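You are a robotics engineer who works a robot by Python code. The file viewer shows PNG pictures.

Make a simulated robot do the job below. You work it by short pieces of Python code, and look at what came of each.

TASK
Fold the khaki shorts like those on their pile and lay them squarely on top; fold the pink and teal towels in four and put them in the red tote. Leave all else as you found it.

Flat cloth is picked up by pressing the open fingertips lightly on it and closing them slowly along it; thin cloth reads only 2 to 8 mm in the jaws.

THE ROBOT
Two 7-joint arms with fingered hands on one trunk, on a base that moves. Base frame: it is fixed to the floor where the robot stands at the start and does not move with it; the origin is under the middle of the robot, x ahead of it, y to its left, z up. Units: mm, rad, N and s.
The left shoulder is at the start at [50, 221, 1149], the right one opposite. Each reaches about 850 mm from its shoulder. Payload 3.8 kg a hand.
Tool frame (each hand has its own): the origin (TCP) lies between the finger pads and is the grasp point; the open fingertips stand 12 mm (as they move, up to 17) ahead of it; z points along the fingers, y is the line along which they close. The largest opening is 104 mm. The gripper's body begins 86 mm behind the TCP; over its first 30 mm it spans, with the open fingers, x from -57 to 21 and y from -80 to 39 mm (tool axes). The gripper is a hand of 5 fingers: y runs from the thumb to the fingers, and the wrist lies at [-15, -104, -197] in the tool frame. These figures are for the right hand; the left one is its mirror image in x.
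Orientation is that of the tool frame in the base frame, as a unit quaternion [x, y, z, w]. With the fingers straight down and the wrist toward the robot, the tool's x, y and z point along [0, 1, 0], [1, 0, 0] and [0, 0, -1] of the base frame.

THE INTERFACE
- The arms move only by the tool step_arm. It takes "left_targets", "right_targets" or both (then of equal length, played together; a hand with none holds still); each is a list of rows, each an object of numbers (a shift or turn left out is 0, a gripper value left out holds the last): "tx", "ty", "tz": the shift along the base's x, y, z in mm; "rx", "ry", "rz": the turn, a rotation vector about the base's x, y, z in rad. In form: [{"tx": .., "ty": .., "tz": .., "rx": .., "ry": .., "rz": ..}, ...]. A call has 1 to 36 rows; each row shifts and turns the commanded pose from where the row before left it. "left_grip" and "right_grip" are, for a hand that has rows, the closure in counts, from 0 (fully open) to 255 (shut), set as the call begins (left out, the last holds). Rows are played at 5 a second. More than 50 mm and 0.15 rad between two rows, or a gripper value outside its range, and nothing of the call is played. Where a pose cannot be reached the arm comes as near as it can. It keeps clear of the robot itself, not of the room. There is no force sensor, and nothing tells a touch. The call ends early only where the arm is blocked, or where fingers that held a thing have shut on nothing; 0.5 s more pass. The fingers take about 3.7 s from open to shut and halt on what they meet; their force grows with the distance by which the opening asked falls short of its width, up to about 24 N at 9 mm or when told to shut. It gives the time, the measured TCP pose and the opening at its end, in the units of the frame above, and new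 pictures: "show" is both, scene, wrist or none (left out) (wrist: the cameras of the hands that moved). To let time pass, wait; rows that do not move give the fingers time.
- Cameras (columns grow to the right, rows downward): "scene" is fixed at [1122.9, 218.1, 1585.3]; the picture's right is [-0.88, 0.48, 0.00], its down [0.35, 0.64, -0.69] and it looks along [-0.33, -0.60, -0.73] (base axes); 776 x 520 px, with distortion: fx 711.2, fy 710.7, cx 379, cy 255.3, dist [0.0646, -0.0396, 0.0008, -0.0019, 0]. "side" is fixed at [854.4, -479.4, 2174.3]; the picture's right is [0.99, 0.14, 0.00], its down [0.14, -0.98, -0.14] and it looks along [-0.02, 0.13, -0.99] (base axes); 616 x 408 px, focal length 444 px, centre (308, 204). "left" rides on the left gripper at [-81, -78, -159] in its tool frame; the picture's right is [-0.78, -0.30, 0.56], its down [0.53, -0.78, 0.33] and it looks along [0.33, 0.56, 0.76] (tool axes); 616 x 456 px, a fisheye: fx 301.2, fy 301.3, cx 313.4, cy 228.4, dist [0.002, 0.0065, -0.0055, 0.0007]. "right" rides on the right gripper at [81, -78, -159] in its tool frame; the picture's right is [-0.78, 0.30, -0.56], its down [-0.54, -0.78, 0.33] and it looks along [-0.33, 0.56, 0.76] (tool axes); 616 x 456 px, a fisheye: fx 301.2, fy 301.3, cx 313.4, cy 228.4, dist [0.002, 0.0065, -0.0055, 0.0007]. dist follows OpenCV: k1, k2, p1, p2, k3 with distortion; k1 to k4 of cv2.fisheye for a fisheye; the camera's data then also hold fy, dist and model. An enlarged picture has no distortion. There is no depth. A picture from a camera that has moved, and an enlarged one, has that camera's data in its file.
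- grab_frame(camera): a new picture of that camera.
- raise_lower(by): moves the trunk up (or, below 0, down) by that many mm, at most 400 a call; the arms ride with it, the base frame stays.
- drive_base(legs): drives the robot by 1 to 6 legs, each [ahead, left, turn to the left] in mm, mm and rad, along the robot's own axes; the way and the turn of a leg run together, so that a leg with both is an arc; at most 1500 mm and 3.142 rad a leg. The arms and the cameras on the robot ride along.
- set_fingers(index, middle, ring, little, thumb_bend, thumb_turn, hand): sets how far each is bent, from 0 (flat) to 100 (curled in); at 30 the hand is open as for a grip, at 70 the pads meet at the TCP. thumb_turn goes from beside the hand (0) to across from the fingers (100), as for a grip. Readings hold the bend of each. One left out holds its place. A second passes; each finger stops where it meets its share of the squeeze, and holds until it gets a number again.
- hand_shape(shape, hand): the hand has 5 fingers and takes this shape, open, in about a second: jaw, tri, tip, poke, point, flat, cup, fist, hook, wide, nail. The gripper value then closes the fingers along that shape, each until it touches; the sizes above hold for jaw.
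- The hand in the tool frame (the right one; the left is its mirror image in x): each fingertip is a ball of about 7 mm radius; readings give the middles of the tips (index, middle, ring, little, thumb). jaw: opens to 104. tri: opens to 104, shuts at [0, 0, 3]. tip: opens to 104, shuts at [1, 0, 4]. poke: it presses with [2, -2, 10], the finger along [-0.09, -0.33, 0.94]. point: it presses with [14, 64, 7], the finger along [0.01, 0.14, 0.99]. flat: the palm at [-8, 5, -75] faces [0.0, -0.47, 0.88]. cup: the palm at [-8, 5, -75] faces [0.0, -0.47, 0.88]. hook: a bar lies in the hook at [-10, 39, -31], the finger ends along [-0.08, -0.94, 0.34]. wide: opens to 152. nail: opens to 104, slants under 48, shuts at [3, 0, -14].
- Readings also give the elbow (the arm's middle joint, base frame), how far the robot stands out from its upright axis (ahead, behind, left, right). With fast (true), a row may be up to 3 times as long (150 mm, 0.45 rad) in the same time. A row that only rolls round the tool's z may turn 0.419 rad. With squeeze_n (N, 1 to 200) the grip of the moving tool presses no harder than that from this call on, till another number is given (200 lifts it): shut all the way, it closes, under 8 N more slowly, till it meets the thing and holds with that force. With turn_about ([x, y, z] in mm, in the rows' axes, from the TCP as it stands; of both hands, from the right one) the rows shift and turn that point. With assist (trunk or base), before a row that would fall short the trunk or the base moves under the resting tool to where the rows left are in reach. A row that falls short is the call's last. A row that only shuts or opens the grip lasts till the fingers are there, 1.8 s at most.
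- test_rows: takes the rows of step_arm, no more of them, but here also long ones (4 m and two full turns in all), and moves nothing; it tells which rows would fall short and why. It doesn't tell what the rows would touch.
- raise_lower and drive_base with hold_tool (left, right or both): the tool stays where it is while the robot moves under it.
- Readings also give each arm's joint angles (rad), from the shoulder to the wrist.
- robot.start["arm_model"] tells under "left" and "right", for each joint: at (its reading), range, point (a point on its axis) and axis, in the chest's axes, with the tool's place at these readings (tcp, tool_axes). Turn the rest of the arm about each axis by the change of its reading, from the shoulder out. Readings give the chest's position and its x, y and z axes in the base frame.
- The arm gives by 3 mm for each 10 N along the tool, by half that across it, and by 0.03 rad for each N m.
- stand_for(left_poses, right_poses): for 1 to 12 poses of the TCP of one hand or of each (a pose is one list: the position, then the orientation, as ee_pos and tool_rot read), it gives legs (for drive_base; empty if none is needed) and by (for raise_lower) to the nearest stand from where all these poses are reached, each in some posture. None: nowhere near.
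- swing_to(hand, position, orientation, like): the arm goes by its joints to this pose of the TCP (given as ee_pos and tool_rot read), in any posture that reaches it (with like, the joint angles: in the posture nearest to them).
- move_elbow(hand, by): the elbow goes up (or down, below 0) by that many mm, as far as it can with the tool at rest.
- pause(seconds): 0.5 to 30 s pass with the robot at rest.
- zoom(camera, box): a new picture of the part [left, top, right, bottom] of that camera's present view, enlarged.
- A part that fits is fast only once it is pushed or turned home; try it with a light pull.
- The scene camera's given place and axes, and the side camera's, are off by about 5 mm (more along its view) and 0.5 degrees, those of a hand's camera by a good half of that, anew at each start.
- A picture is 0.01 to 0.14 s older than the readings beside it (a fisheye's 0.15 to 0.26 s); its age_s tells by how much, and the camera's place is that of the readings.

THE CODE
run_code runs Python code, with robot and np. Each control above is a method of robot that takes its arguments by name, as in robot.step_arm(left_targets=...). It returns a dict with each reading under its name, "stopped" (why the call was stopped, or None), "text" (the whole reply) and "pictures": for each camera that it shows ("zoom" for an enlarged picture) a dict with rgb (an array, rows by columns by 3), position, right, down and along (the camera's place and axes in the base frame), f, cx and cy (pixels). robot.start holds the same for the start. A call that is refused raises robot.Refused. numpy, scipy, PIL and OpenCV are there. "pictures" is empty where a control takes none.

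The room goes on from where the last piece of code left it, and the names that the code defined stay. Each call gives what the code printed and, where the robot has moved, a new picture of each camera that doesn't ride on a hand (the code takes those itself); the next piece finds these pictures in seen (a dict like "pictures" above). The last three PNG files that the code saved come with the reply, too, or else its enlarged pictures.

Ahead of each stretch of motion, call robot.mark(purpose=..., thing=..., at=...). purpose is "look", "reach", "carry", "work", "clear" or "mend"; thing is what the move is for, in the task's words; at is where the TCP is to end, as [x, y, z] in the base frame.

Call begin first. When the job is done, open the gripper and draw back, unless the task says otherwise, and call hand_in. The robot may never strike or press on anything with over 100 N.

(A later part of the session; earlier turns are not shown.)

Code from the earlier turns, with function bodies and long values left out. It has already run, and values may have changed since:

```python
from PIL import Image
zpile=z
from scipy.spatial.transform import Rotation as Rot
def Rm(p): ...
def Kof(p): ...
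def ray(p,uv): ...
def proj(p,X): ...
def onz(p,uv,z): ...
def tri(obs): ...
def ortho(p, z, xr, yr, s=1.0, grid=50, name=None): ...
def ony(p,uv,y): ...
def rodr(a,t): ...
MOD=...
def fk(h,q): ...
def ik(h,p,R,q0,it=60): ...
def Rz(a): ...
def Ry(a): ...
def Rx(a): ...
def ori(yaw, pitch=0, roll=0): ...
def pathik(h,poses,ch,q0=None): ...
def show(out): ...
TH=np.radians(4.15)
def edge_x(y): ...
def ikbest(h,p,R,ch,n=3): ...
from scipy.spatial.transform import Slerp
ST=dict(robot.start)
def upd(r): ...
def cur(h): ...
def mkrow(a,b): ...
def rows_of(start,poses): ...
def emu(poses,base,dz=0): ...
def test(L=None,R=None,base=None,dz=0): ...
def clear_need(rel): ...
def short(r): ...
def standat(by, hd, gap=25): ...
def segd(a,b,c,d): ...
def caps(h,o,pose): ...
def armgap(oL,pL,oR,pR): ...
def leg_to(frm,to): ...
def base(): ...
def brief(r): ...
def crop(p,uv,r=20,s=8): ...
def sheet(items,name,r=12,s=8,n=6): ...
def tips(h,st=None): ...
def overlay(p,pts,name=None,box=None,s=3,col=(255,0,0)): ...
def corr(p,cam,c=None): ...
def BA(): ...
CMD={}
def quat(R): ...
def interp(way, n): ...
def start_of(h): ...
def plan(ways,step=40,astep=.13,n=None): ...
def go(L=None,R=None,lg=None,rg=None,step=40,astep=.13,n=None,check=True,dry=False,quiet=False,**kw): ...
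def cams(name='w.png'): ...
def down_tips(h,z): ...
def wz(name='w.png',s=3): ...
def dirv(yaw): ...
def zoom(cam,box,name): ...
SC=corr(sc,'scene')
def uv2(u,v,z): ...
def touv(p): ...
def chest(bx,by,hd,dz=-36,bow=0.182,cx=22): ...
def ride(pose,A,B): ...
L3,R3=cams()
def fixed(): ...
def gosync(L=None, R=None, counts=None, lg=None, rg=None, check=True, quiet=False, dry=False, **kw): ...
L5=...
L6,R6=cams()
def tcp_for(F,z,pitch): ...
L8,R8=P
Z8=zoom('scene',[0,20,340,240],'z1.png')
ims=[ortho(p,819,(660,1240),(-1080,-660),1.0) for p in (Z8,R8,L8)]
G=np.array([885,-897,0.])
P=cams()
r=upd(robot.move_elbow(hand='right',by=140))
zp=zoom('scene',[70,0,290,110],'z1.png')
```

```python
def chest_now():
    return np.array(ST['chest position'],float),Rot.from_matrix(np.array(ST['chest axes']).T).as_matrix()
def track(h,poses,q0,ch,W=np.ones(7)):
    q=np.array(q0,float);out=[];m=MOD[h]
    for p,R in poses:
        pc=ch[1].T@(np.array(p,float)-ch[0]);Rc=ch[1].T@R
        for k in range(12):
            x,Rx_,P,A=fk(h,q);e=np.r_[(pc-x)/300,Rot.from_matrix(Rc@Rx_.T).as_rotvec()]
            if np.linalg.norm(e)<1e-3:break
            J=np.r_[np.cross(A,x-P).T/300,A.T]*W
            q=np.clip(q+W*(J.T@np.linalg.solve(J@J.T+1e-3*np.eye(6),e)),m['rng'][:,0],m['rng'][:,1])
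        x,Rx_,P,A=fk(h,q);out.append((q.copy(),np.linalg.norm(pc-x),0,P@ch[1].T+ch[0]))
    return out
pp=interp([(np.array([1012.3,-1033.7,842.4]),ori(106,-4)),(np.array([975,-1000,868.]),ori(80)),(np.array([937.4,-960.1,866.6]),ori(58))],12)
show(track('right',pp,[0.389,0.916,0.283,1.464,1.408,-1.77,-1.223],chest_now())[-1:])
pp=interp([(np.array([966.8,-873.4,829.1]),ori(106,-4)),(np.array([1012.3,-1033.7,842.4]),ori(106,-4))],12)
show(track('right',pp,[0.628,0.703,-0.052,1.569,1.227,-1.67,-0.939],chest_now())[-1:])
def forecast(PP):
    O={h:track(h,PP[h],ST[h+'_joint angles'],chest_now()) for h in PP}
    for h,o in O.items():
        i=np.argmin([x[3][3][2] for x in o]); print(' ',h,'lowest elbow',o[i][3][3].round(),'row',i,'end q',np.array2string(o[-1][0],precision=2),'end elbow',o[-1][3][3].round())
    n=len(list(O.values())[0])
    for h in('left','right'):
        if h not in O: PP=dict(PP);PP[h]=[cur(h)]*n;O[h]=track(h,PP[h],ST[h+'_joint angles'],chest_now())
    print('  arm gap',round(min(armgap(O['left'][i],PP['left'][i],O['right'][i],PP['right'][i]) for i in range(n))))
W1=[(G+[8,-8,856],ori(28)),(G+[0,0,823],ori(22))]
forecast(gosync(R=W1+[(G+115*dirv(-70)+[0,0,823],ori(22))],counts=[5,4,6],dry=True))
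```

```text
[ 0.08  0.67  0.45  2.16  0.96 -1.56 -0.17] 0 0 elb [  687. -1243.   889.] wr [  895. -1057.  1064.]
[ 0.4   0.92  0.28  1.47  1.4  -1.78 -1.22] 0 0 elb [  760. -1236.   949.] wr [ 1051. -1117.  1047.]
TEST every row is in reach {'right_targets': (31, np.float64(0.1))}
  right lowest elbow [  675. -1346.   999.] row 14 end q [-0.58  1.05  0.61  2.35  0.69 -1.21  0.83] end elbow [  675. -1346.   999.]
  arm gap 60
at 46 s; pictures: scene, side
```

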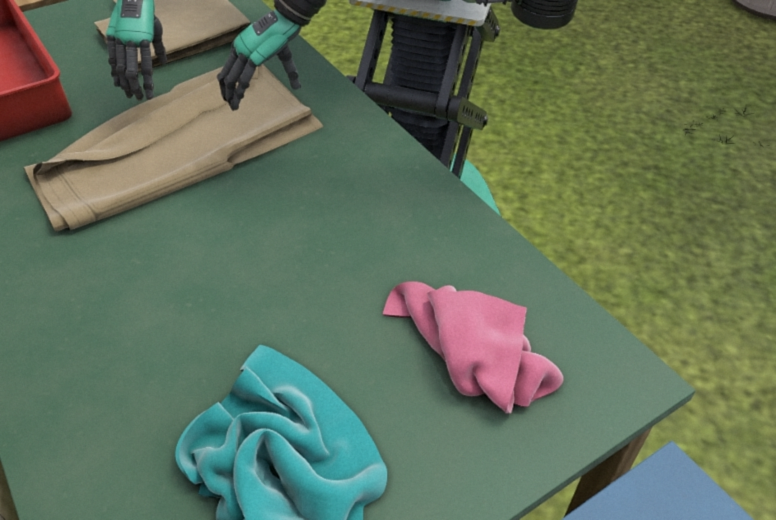

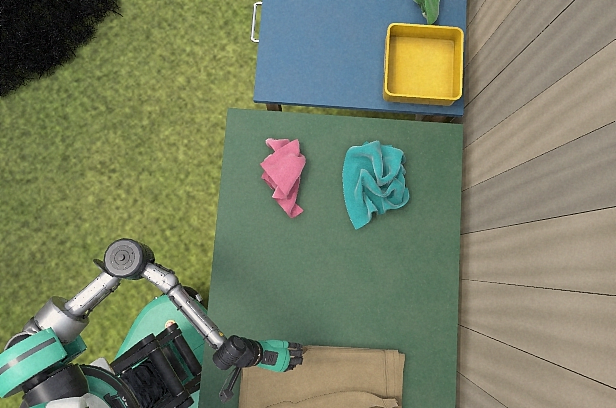

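```python
from scipy.interpolate import PchipInterpolator
def mkpath(start,w,counts):
    t=np.r_[0,np.cumsum(counts)]
    W=[start]+[(np.array(p,float),Rr) for p,Rr in w]
    P=np.array([x[0] for x in W]); sl=Slerp(t,Rot.from_matrix([x[1] for x in W]))
    f=PchipInterpolator(t,P) if len(P)>2 else (lambda s:P[0]+(P[1]-P[0])*s/t[-1])
    return [(np.array(f(s)),sl(s).as_matrix()) for s in range(1,t[-1]+1)]
def mv(L=None,R=None,counts=None,lg=None,rg=None,dry=False,quiet=False,mingap=10,minelb=925,step=34,astep=.115,force=False,**kw):
    ways={h:w for h,w in(('left',L),('right',R)) if w is not None}
    nw=len(list(ways.values())[0])
    if counts is None: counts=[None]*nw
    counts=list(counts)
    for i in range(nw):
        if counts[i] is None:
            c=1
            for h,w in ways.items():
                a=start_of(h) if i==0 else w[i-1]; b=w[i]
                c=max(c,np.linalg.norm(np.array(b[0],float)-np.array(a[0],float))/step,Rot.from_matrix(b[1]@a[1].T).magnitude()/astep)
            counts[i]=int(np.ceil(c))
    PP={h:mkpath(start_of(h),w,counts) for h,w in ways.items()}
    a={h+'_targets':rows_of(start_of(h),PP[h]) for h in PP}
    n=sum(counts);ch=chest_now()
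    PA={h:PP.get(h) or [cur(h)]*n for h in('left','right')}
    O={h:track(h,PA[h],ST[h+'_joint angles'],ch) for h in PA}
    gap=min(armgap(O['left'][i],PA['left'][i],O['right'][i],PA['right'][i]) for i in range(n))
    low={h:min([x[3][3][2] for x in O[h] if x[3][3][0]>edge_x(x[3][3][1])-75]+[2000]) for h in PP}
    s=short(robot.test_rows(**a))
    mx={h:(round(max(np.linalg.norm([r['tx'],r['ty'],r['tz']]) for r in v)),round(float(max(np.linalg.norm([r['rx'],r['ry'],r['rz']]) for r in v)),2)) for h,v in a.items()}
    ok='every row is in reach' in s and gap>=mingap and min(low.values())>=minelb
    if dry or not ok:
        print('PLAN',counts,s,'gap',round(gap),'elbow over table',{h:round(v) for h,v in low.items()},mx)
        for h in PP: print('  ',h,np.array2string(O[h][-1][0],precision=2),O[h][-1][3][3].round())
        if dry: return PP,O
        if not force: raise RuntimeError('plan refused')
    if lg is not None:a['left_grip']=lg
    if rg is not None:a['right_grip']=rg
    r=upd(robot.step_arm(**a,**kw))
    for h in PP:
        CMD[h]=PP[h][-1]
        if r['stopped']: CMD.pop(h)
    if not quiet:
        print('t',r['time'],'stopped',r['stopped'])
        for h in PP: print(' ',h,r[h+'_ee_pos'],'err',cur(h)[0]-PP[h][-1][0],'w',r[h+'_grip_width'],'bend',r[h+'_bend'][:5],'q',np.round(r[h+'_joint angles'],2).tolist(),'elb',r[h+'_elbow'])
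    if r['stopped'] and not force: raise RuntimeError(r['stopped'])
    return r
robot.mark(purpose='mend',thing='khaki shorts',at=[885,-897,822])
mv(R=[(G+[8,-8,856],ori(28)),(G+[0,0,823],ori(22))],counts=[5,4])
P=cams();zoom('scene',[0,20,340,240],'z1.png');
```

```text
t 48.4 stopped None
  right [884.7, -896.4, 823.1] err [-0.3  0.6  0.1] w 99.2 bend [32.0, 31.0, 32.0, 32.0, 32.0] q [-0.6, 1.88, 0.4, 2.34, 0.72, -1.08, 1.66] elb [805.0, -1246.8, 1162.9]
at 48 s; pictures: scene, side, w.png, z1.png
```

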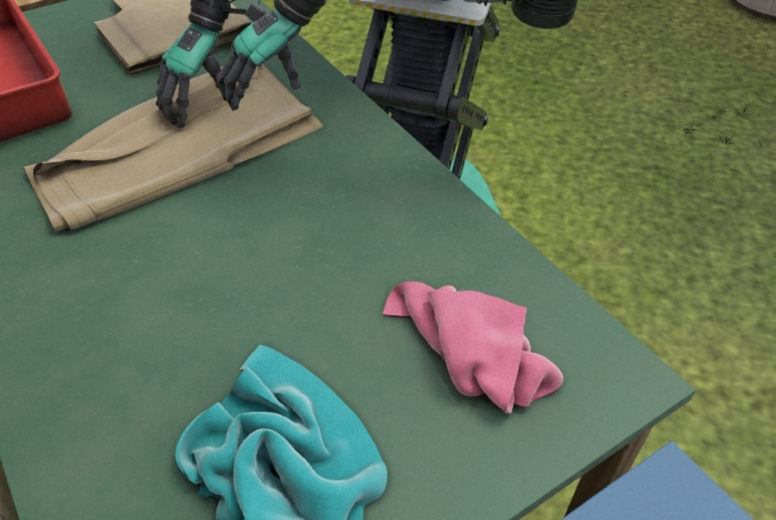

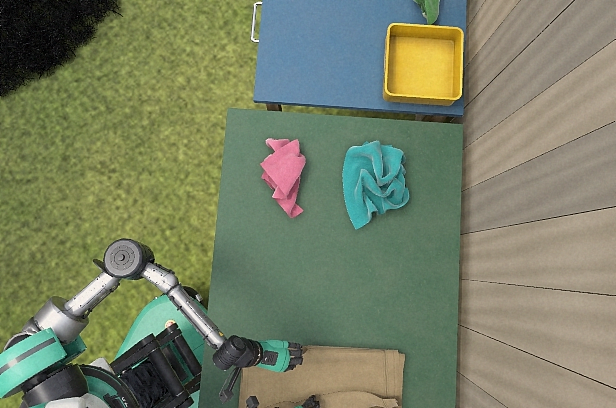

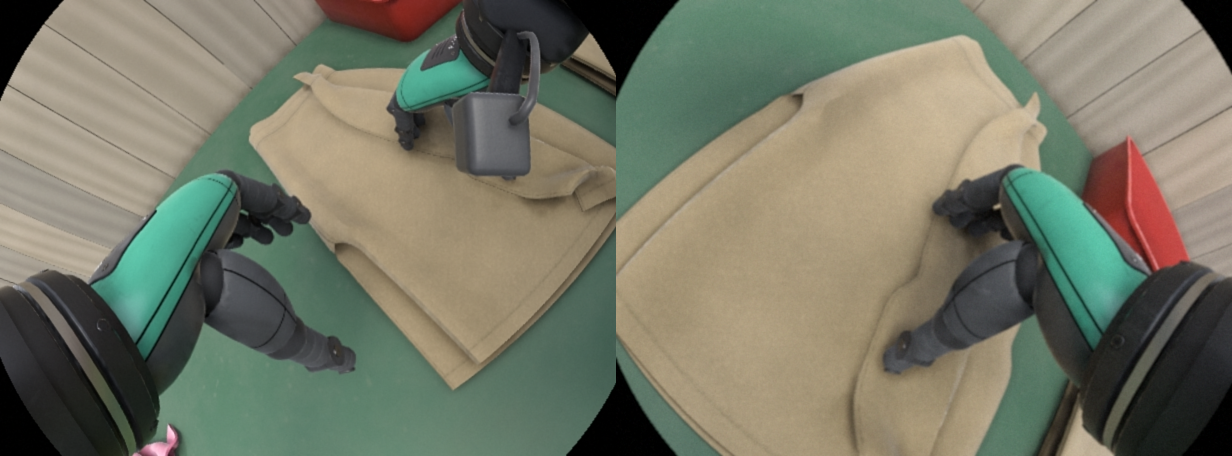

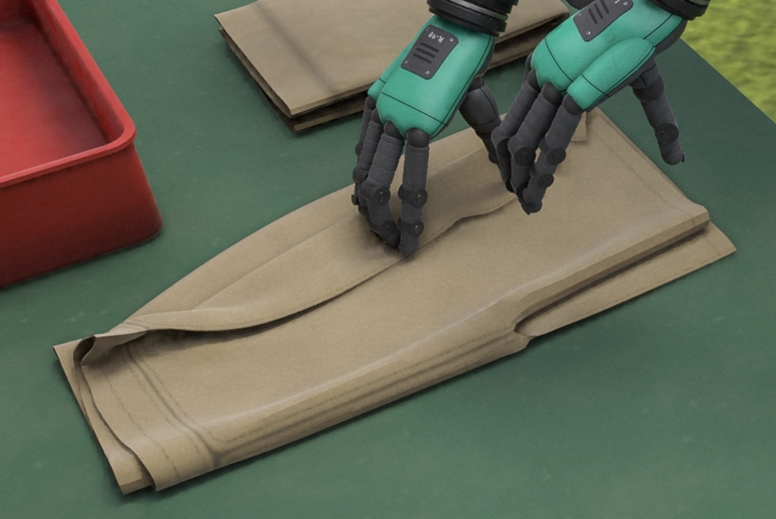

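```python
mv(R=[(G+[0,0,820],ori(22))],counts=[1])
zc=820
if cur('right')[0][2]-zc<0.9:
    zc=818; mv(R=[(G+[0,0,zc],ori(22))],counts=[1])
robot.mark(purpose='mend',thing='khaki shorts',at=list(map(float,G+115*dirv(-70)+[0,0,zc])))
mv(R=[(G+40*dirv(-70)+[0,0,zc],ori(22))],counts=[4])
P=cams();zoom('scene',[0,20,340,240],'z1.png');
```

```text
t 48.9 stopped None
  right [884.9, -896.4, 821.3] err [-0.1  0.6  1.3] w 99.2 bend [32.0, 31.0, 32.0, 32.0, 32.0] q [-0.61, 1.88, 0.4, 2.34, 0.71, -1.07, 1.67] elb [805.0, -1245.9, 1162.9]
t 50.2 stopped None
  right [897.6, -934.0, 820.7] err [-1.1  0.6  0.7] w 99.2 bend [32.0, 31.0, 32.0, 32.0, 32.0] q [-0.45, 1.53, 0.3, 2.36, 0.66, -1.15, 1.36] elb [765.0, -1305.9, 1093.2]
at 50 s; pictures: scene, side, w.png, z1.png
```

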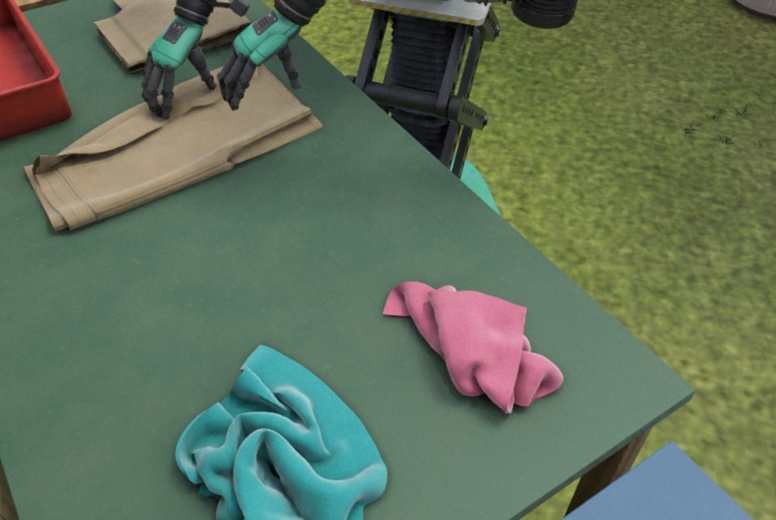

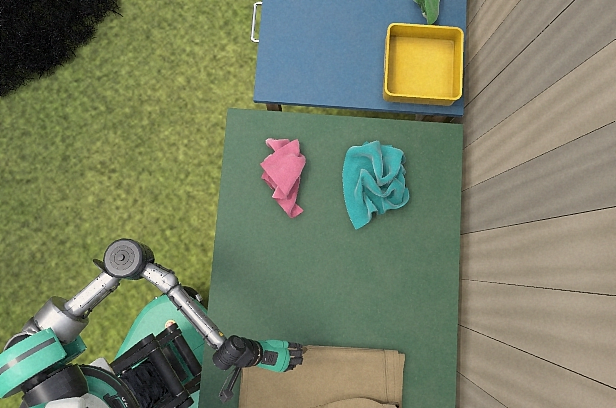

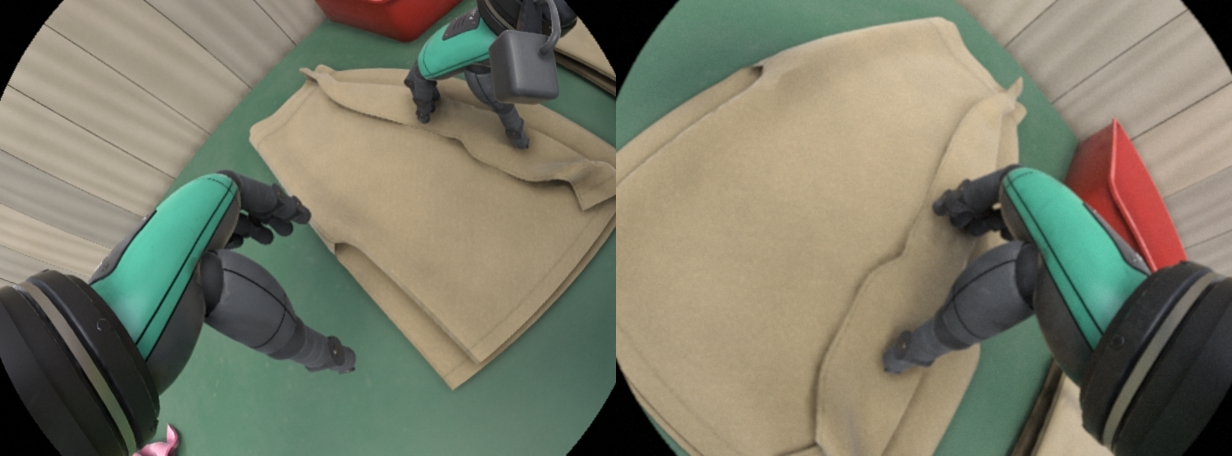

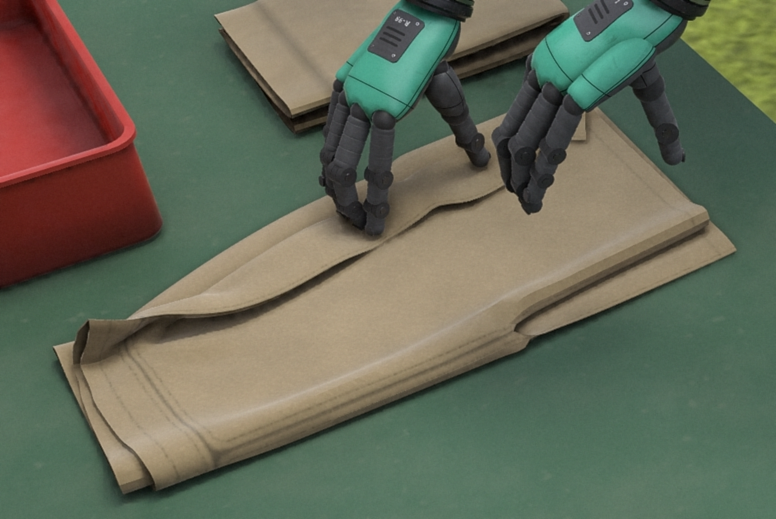

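```python
mv(R=[(G+55*dirv(-70)+[0,0,819.3],ori(22,0.8)),(G+125*dirv(-70)+[0,0,819.3],ori(22,0.8)),(G+135*dirv(-70)+[0,0,850],ori(20))],counts=[2,7,2])
P=cams();zoom('scene',[0,20,340,240],'z1.png');
```

```text
t 53.0 stopped None
  right [930.5, -1023.5, 850.1] err [-0.7  0.4  0.1] w 96.7 bend [32.0, 31.0, 32.0, 32.0, 33.0] q [-0.63, 1.02, 0.76, 2.37, 0.77, -1.26, 0.78] elb [665.0, -1351.8, 1002.1]
at 53 s; pictures: scene, side, w.png, z1.png
```

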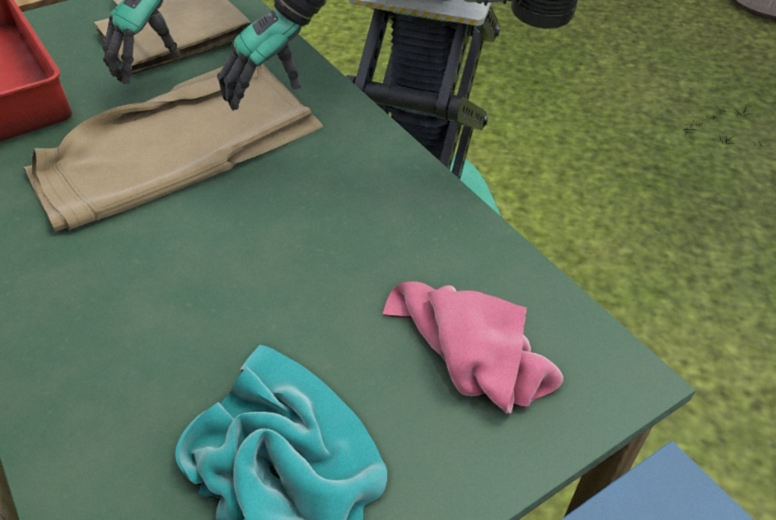

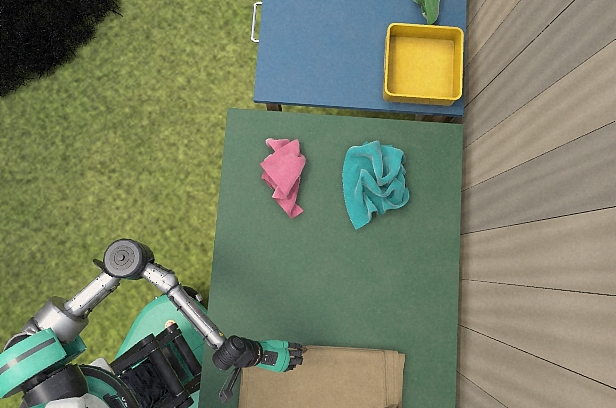

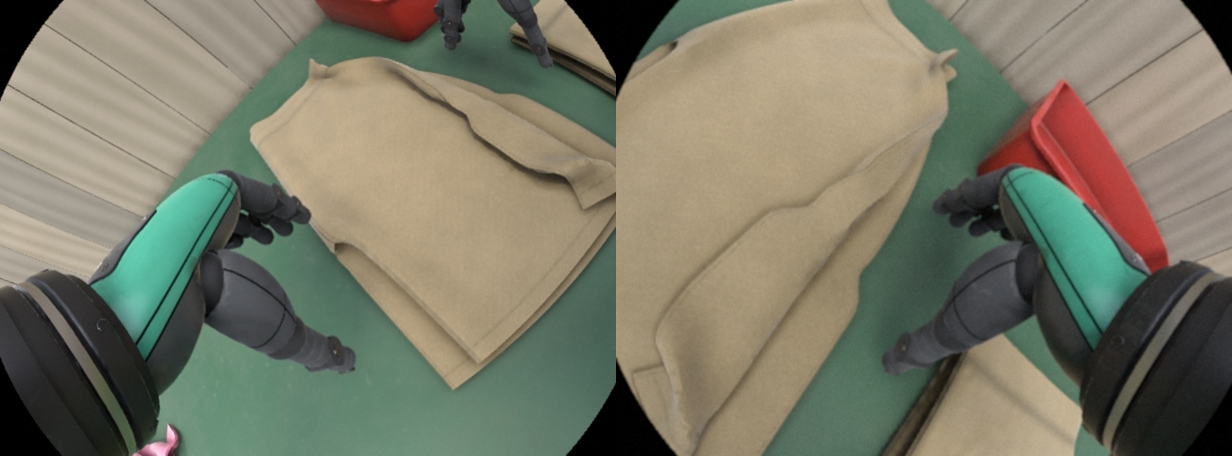

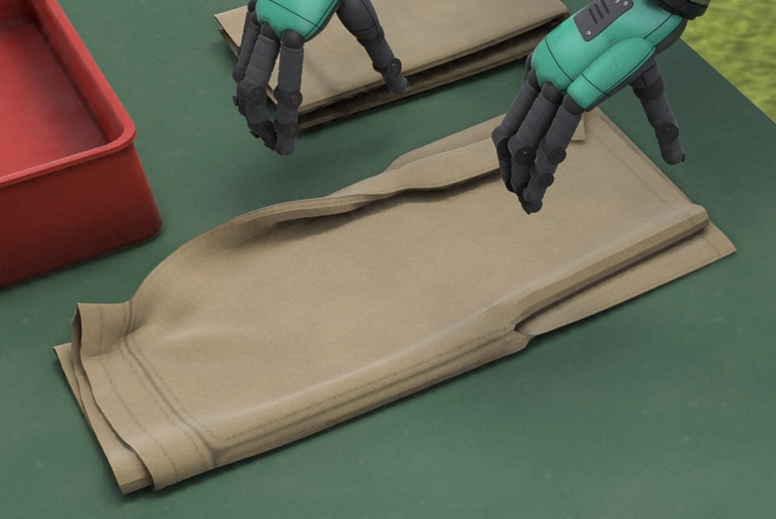

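```python
L10,R10=P
ZP=corr(zpile,'scene')
ims=[ortho(p,828,(640,1020),(-1460,-1020),1.0) for p in (ZP,L3,L6)]
ims2=[ortho(p,828,(640,1020),(-1460,-1020),1.0) for p in (L5,R8,R10)]
Image.fromarray(np.vstack([np.hstack(ims),np.hstack(ims2)])).save('o1.png')
zoom('right',[250,320,480,456],'z1.png');
```

```text
at 53 s; pictures: o1.png, z1.png
```

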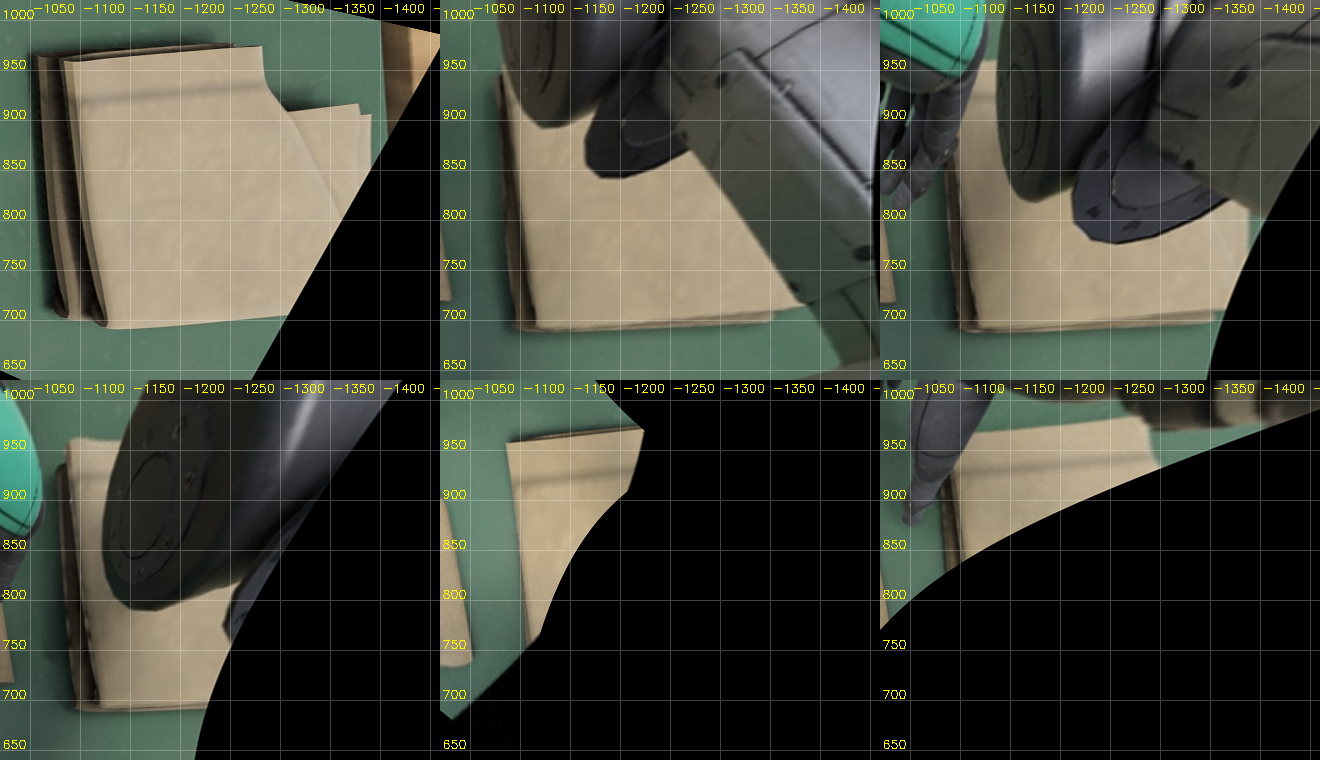

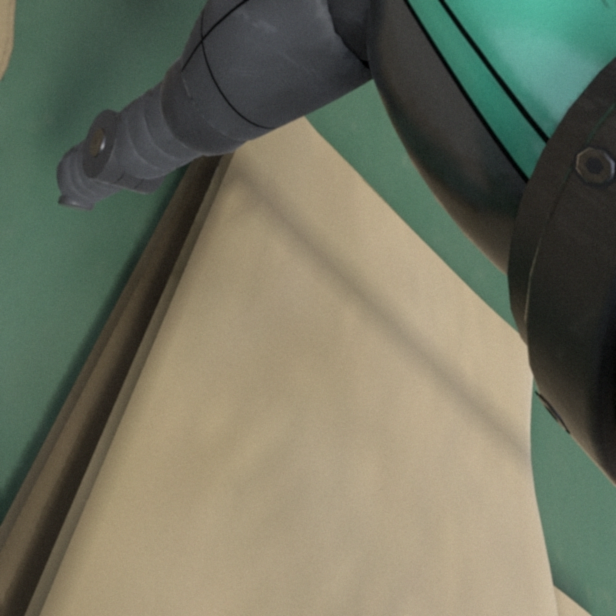

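```python
def basepath(A,B,n=12):
    lg=leg_to(A,B);out=[]
    for s in np.linspace(0,1,n+1)[1:]:
        th=lg[2]*s;d=Rz(A[2]+th/2)@np.array([lg[0],lg[1],0])*s*np.sinc(th/2/np.pi);out.append((A[0]+d[0],A[1]+d[1],A[2]+th))
    return out
def simhold(B):
    A=base();c0=chest_now()
    for h in('left','right'):
        q=ST[h+'_joint angles'];lo=2000
        for Bs in basepath(A,B):
            ch=ride(c0,A,Bs);o=track(h,[cur(h)],q,ch)[0];q=o[0];lo=min(lo,o[3][3][2])
        print(h,np.array2string(q,precision=2),o[3][3].round(),'lowest',round(lo),'err',round(o[1]))
    print('edge gap',[round(edge_x(b[1])-b[0]-clear_need(b[2]-TH)) for b in basepath(A,B,6)])
D1=(320,-895,TH+0.005);simhold(D1)
```

```text
left [ 1.69  0.96 -1.47  2.16  1.01 -1.28  1.04] [ 538. -431. 1102.] lowest 1097 err 0
right [-0.84  2.44  0.66  1.75  1.32 -0.49  0.95] [  627. -1265.  1214.] lowest 1016 err 0
edge gap [38, 51, 64, 78, 92, 107]
at 53 s; pictures: none, as the robot has not moved
```

```python
robot.mark(purpose='mend',thing='khaki shorts',at=[822,-977,985])
r=upd(robot.raise_lower(by=60));CMD.clear();print(r['chest position'],r['chest axes'])
r=upd(robot.drive_base(legs=[leg_to(base(),D1)]));brief(r);CMD.clear()
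L11,R11=cams();Z11=zoom('scene',[0,20,340,240],'z1.png')
ims=[ortho(p,816,(660,1240),(-1080,-660),1.0) for p in (Z11,L11,R10)]
Image.fromarray(np.hstack(ims)).save('o1.png')
```

```text
[362.3, -978.4, 1181.4] [[0.7396, 0.664, -0.1096], [-0.668, 0.7441, 0.0002], [0.0817, 0.0731, 0.994]]
t 56.6 stopped None base [320.8, -890.1, 0.068]
  left [821.6, -982.9, 984.6] w 92.7 bend [34.0, 35.0, 35.0, 35.0, 35.0, 98.0] q [1.274, 0.201, -1.107, 1.627, 0.929, -1.332, 0.363] elb [618.1, -619.0, 1074.0]
  right [742.1, -1279.2, 909.8] w 96.7 bend [32.0, 31.0, 32.0, 32.0, 33.0, 98.0] q [-0.276, 0.77, 0.499, 2.3, 0.613, -1.463, 0.55] elb [340.0, -1326.6, 982.0]
at 57 s; pictures: scene, side, w.png, z1.png, o1.png
```

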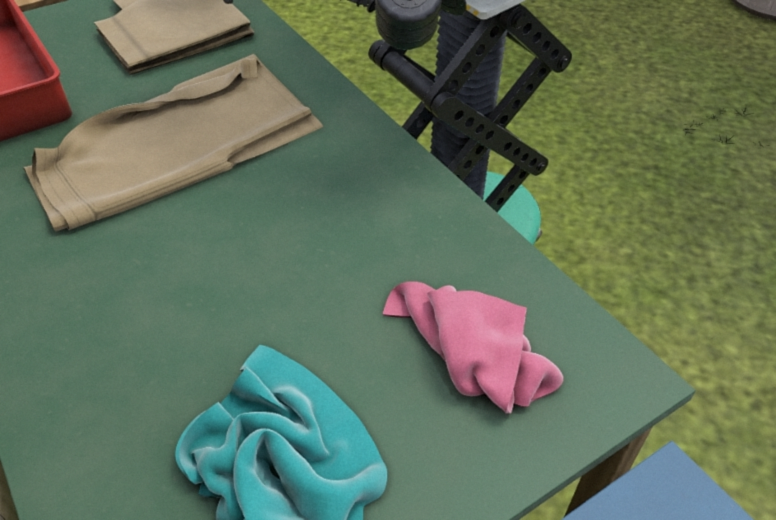

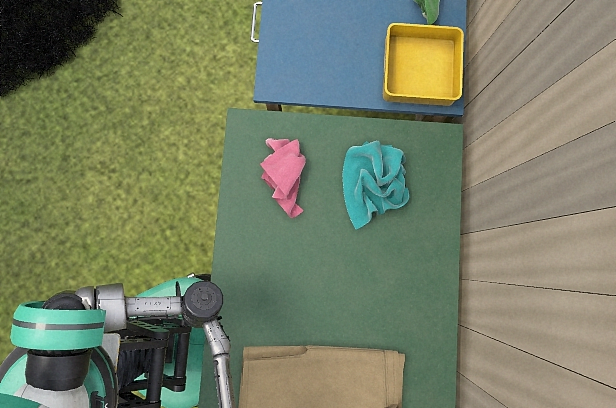

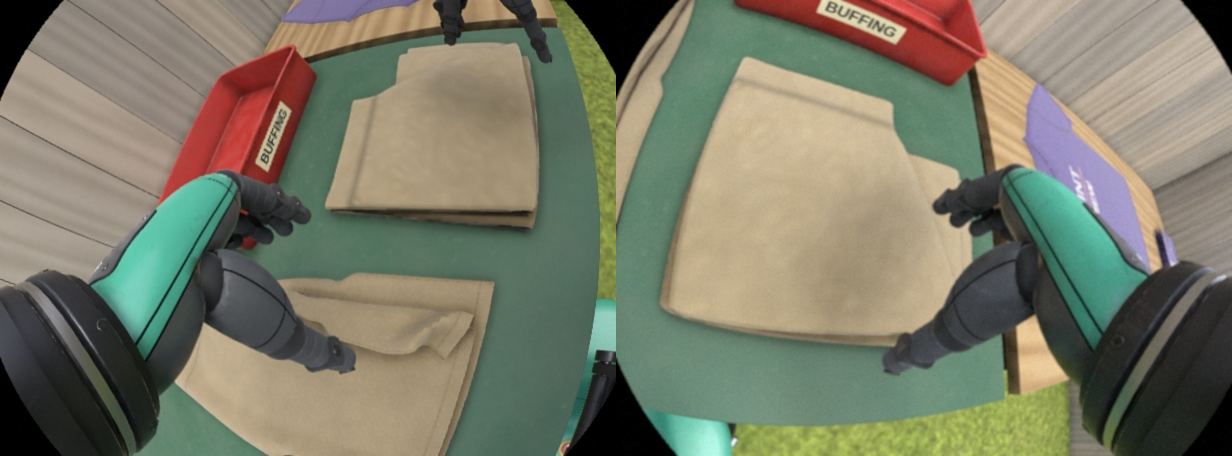

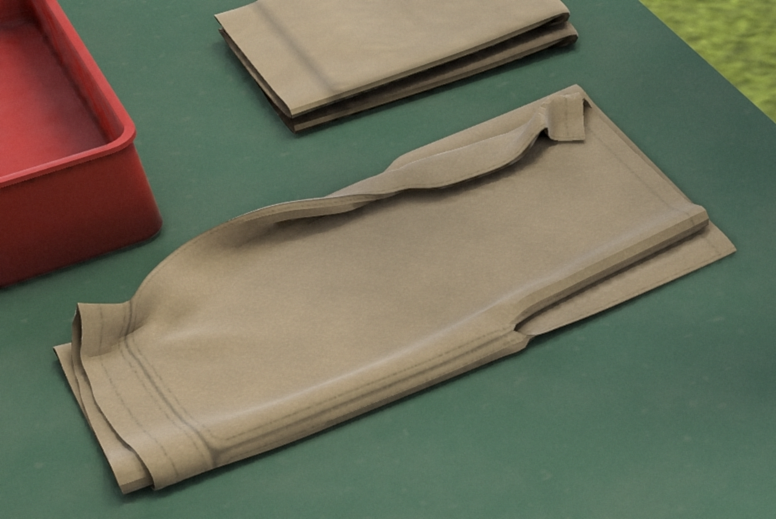

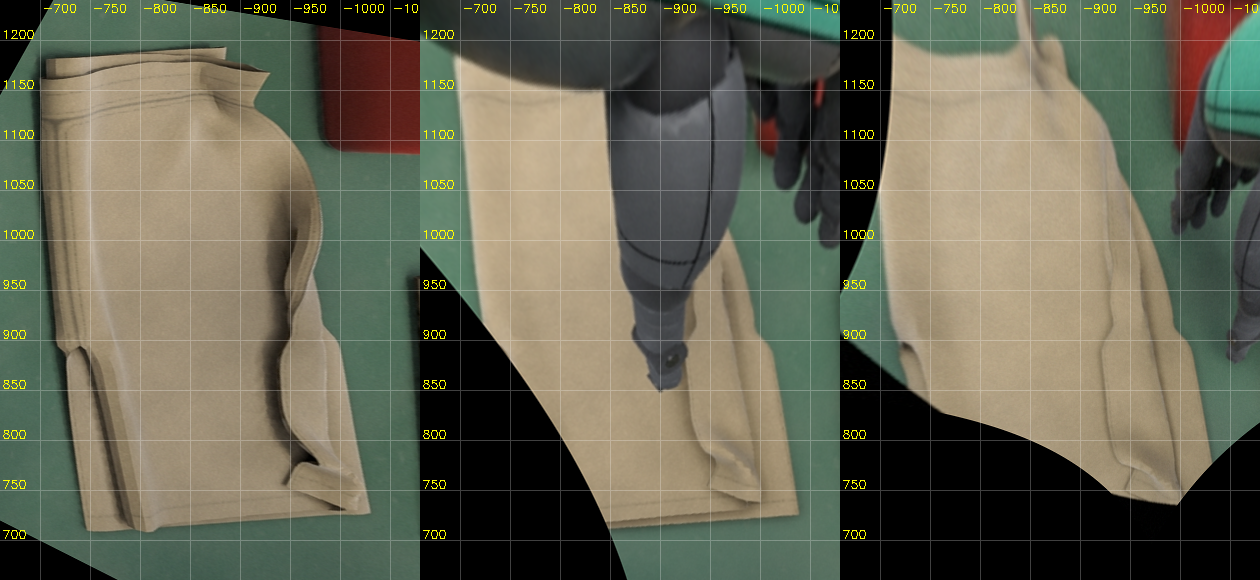

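```python
G=np.array([812,-952,0.])
robot.mark(purpose='mend',thing='khaki shorts',at=[812,-952,817])
mv(L=[(G+[0,-3,865],ori(-2)),(G+[0,0,820],ori(5,0.5))],counts=[6,4])
zc=820
for k in range(3):
    if cur('left')[0][2]-zc>0.9: break
    zc-=2; mv(L=[(G+[0,0,zc],ori(5,0.5))],counts=[1])
print(zc,ST['left_fingertips'])
P=cams();zoom('scene',[0,20,340,240],'z1.png');
```

```text
t 59.1 stopped None
  left [811.2, -951.8, 821.4] err [-0.8  0.2  1.4] w 92.7 bend [34.0, 35.0, 35.0, 35.0, 35.0] q [0.99, 0.13, -1.31, 1.58, 0.24, -1.52, 1.31] elb [576.0, -642.9, 995.9]
820 [[-6.3, 53.1, 4.2], [11.4, 53.4, 3.4], [26.7, 52.9, 0.1], [43.3, 53.3, -16.7], [-0.4, -54.4, 2.3]]
at 59 s; pictures: scene, side, w.png, z1.png
```

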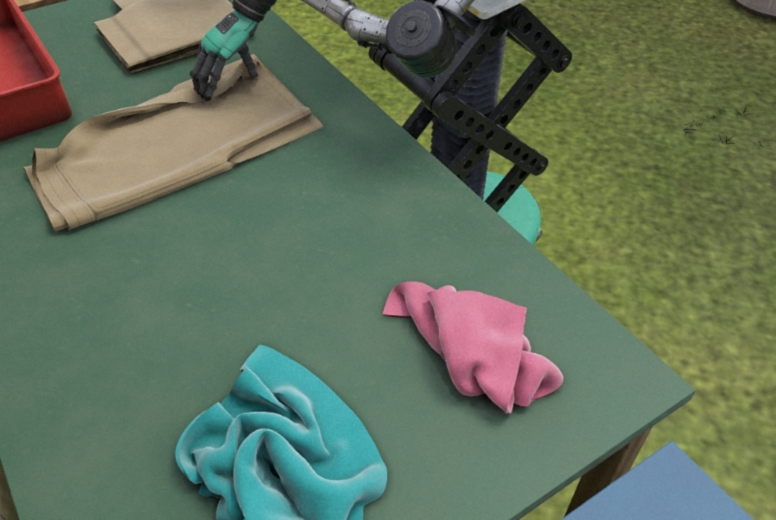

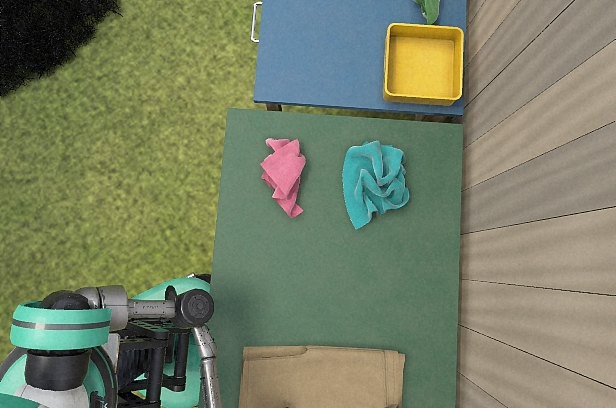

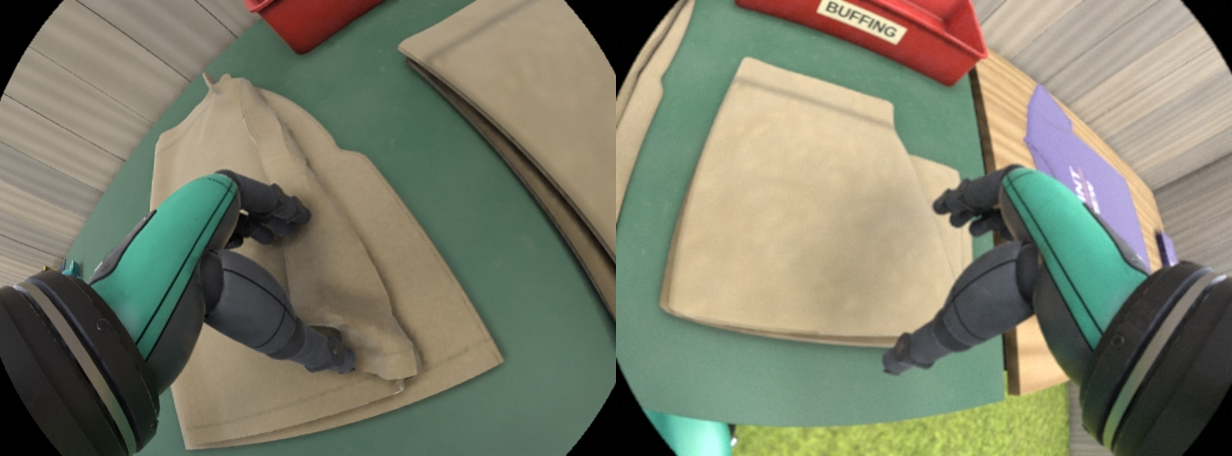

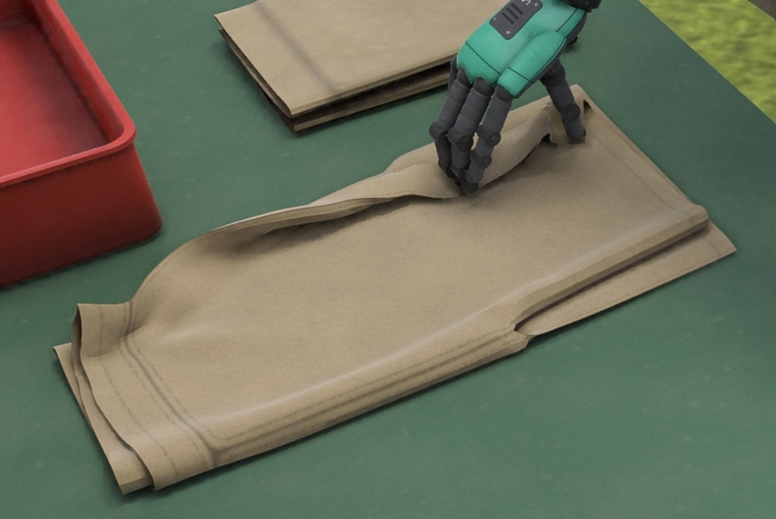

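```python
robot.mark(purpose='mend',thing='khaki shorts',at=list(map(float,G+100*dirv(-82)+[0,0,818])))
mv(L=[(G+[0,0,818],ori(5,0.5)),(G+55*dirv(-82)+[0,0,818],ori(5,0.5))],counts=[1,6])
P=cams();zoom('scene',[0,20,340,240],'z1.png');
```

```text
t 61.0 stopped None
  left [819.6, -1005.3, 820.3] err [-0.1  1.2  2.3] w 90.8 bend [35.0, 35.0, 35.0, 35.0, 36.0] q [1.05, -0.05, -1.36, 1.37, 0.26, -1.49, 1.35] elb [587.1, -696.0, 1010.9]
at 61 s; pictures: scene, side, w.png, z1.png
```

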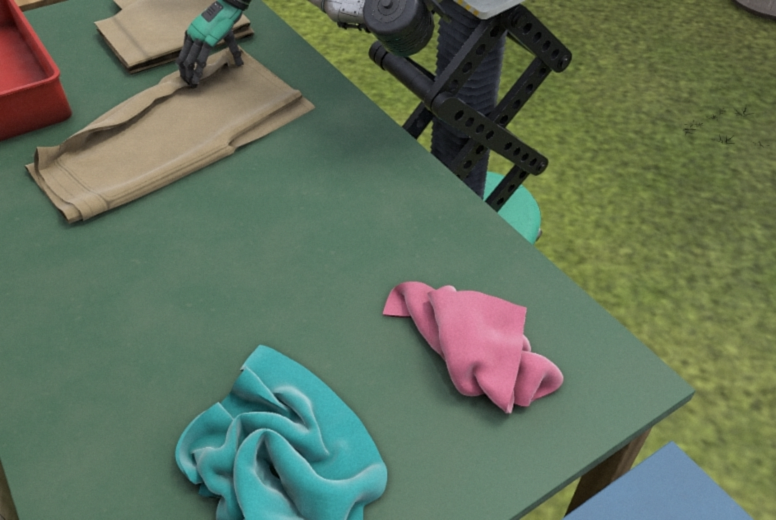

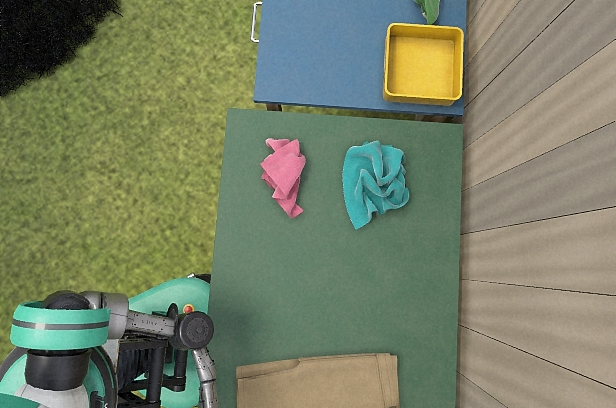

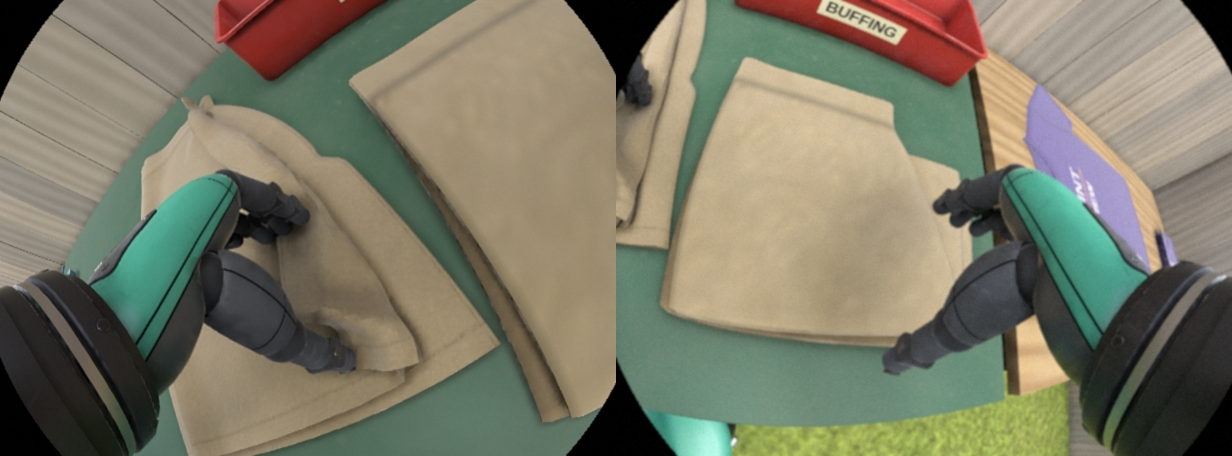

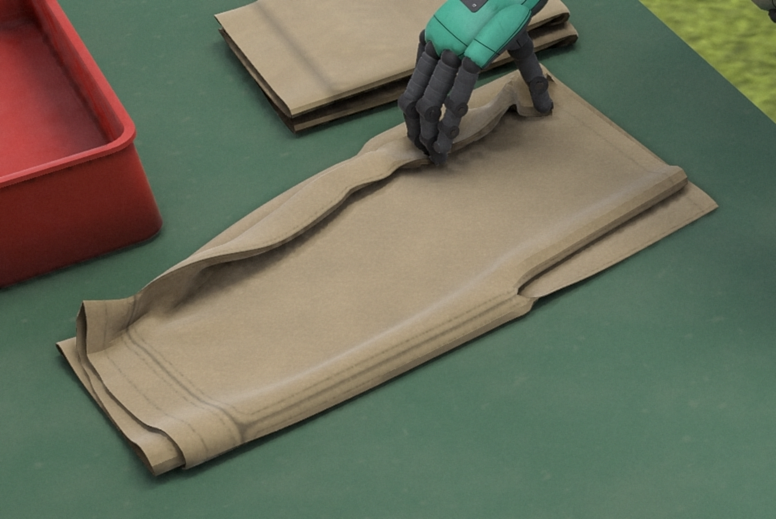

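```python
robot.mark(purpose='mend',thing='khaki shorts',at=[790,-900,880])
mv(L=[(G+[2,12,818],ori(5,0.5)),(G+[2,12,832],ori(5,0.5)),([800,-900,885],ori(-25,6))],counts=[6,1,5])
L12,R12=cams();Z12=zoom('scene',[0,20,340,240],'z1.png');S12,D12=fixed()
ims=[ortho(p,816,(660,1240),(-1080,-660),1.0) for p in (Z12,L12,D12)]
Image.fromarray(np.hstack(ims)).save('o1.png')
```

```text
t 63.9 stopped None
  left [798.8, -899.8, 885.7] err [-1.2  0.2  0.7] w 90.2 bend [35.0, 35.0, 35.0, 35.0, 35.0] q [1.08, 0.52, -1.28, 1.96, 0.52, -1.22, 0.87] elb [564.1, -533.1, 1033.0]
at 64 s; pictures: scene, side, w.png, z1.png, o1.png
```

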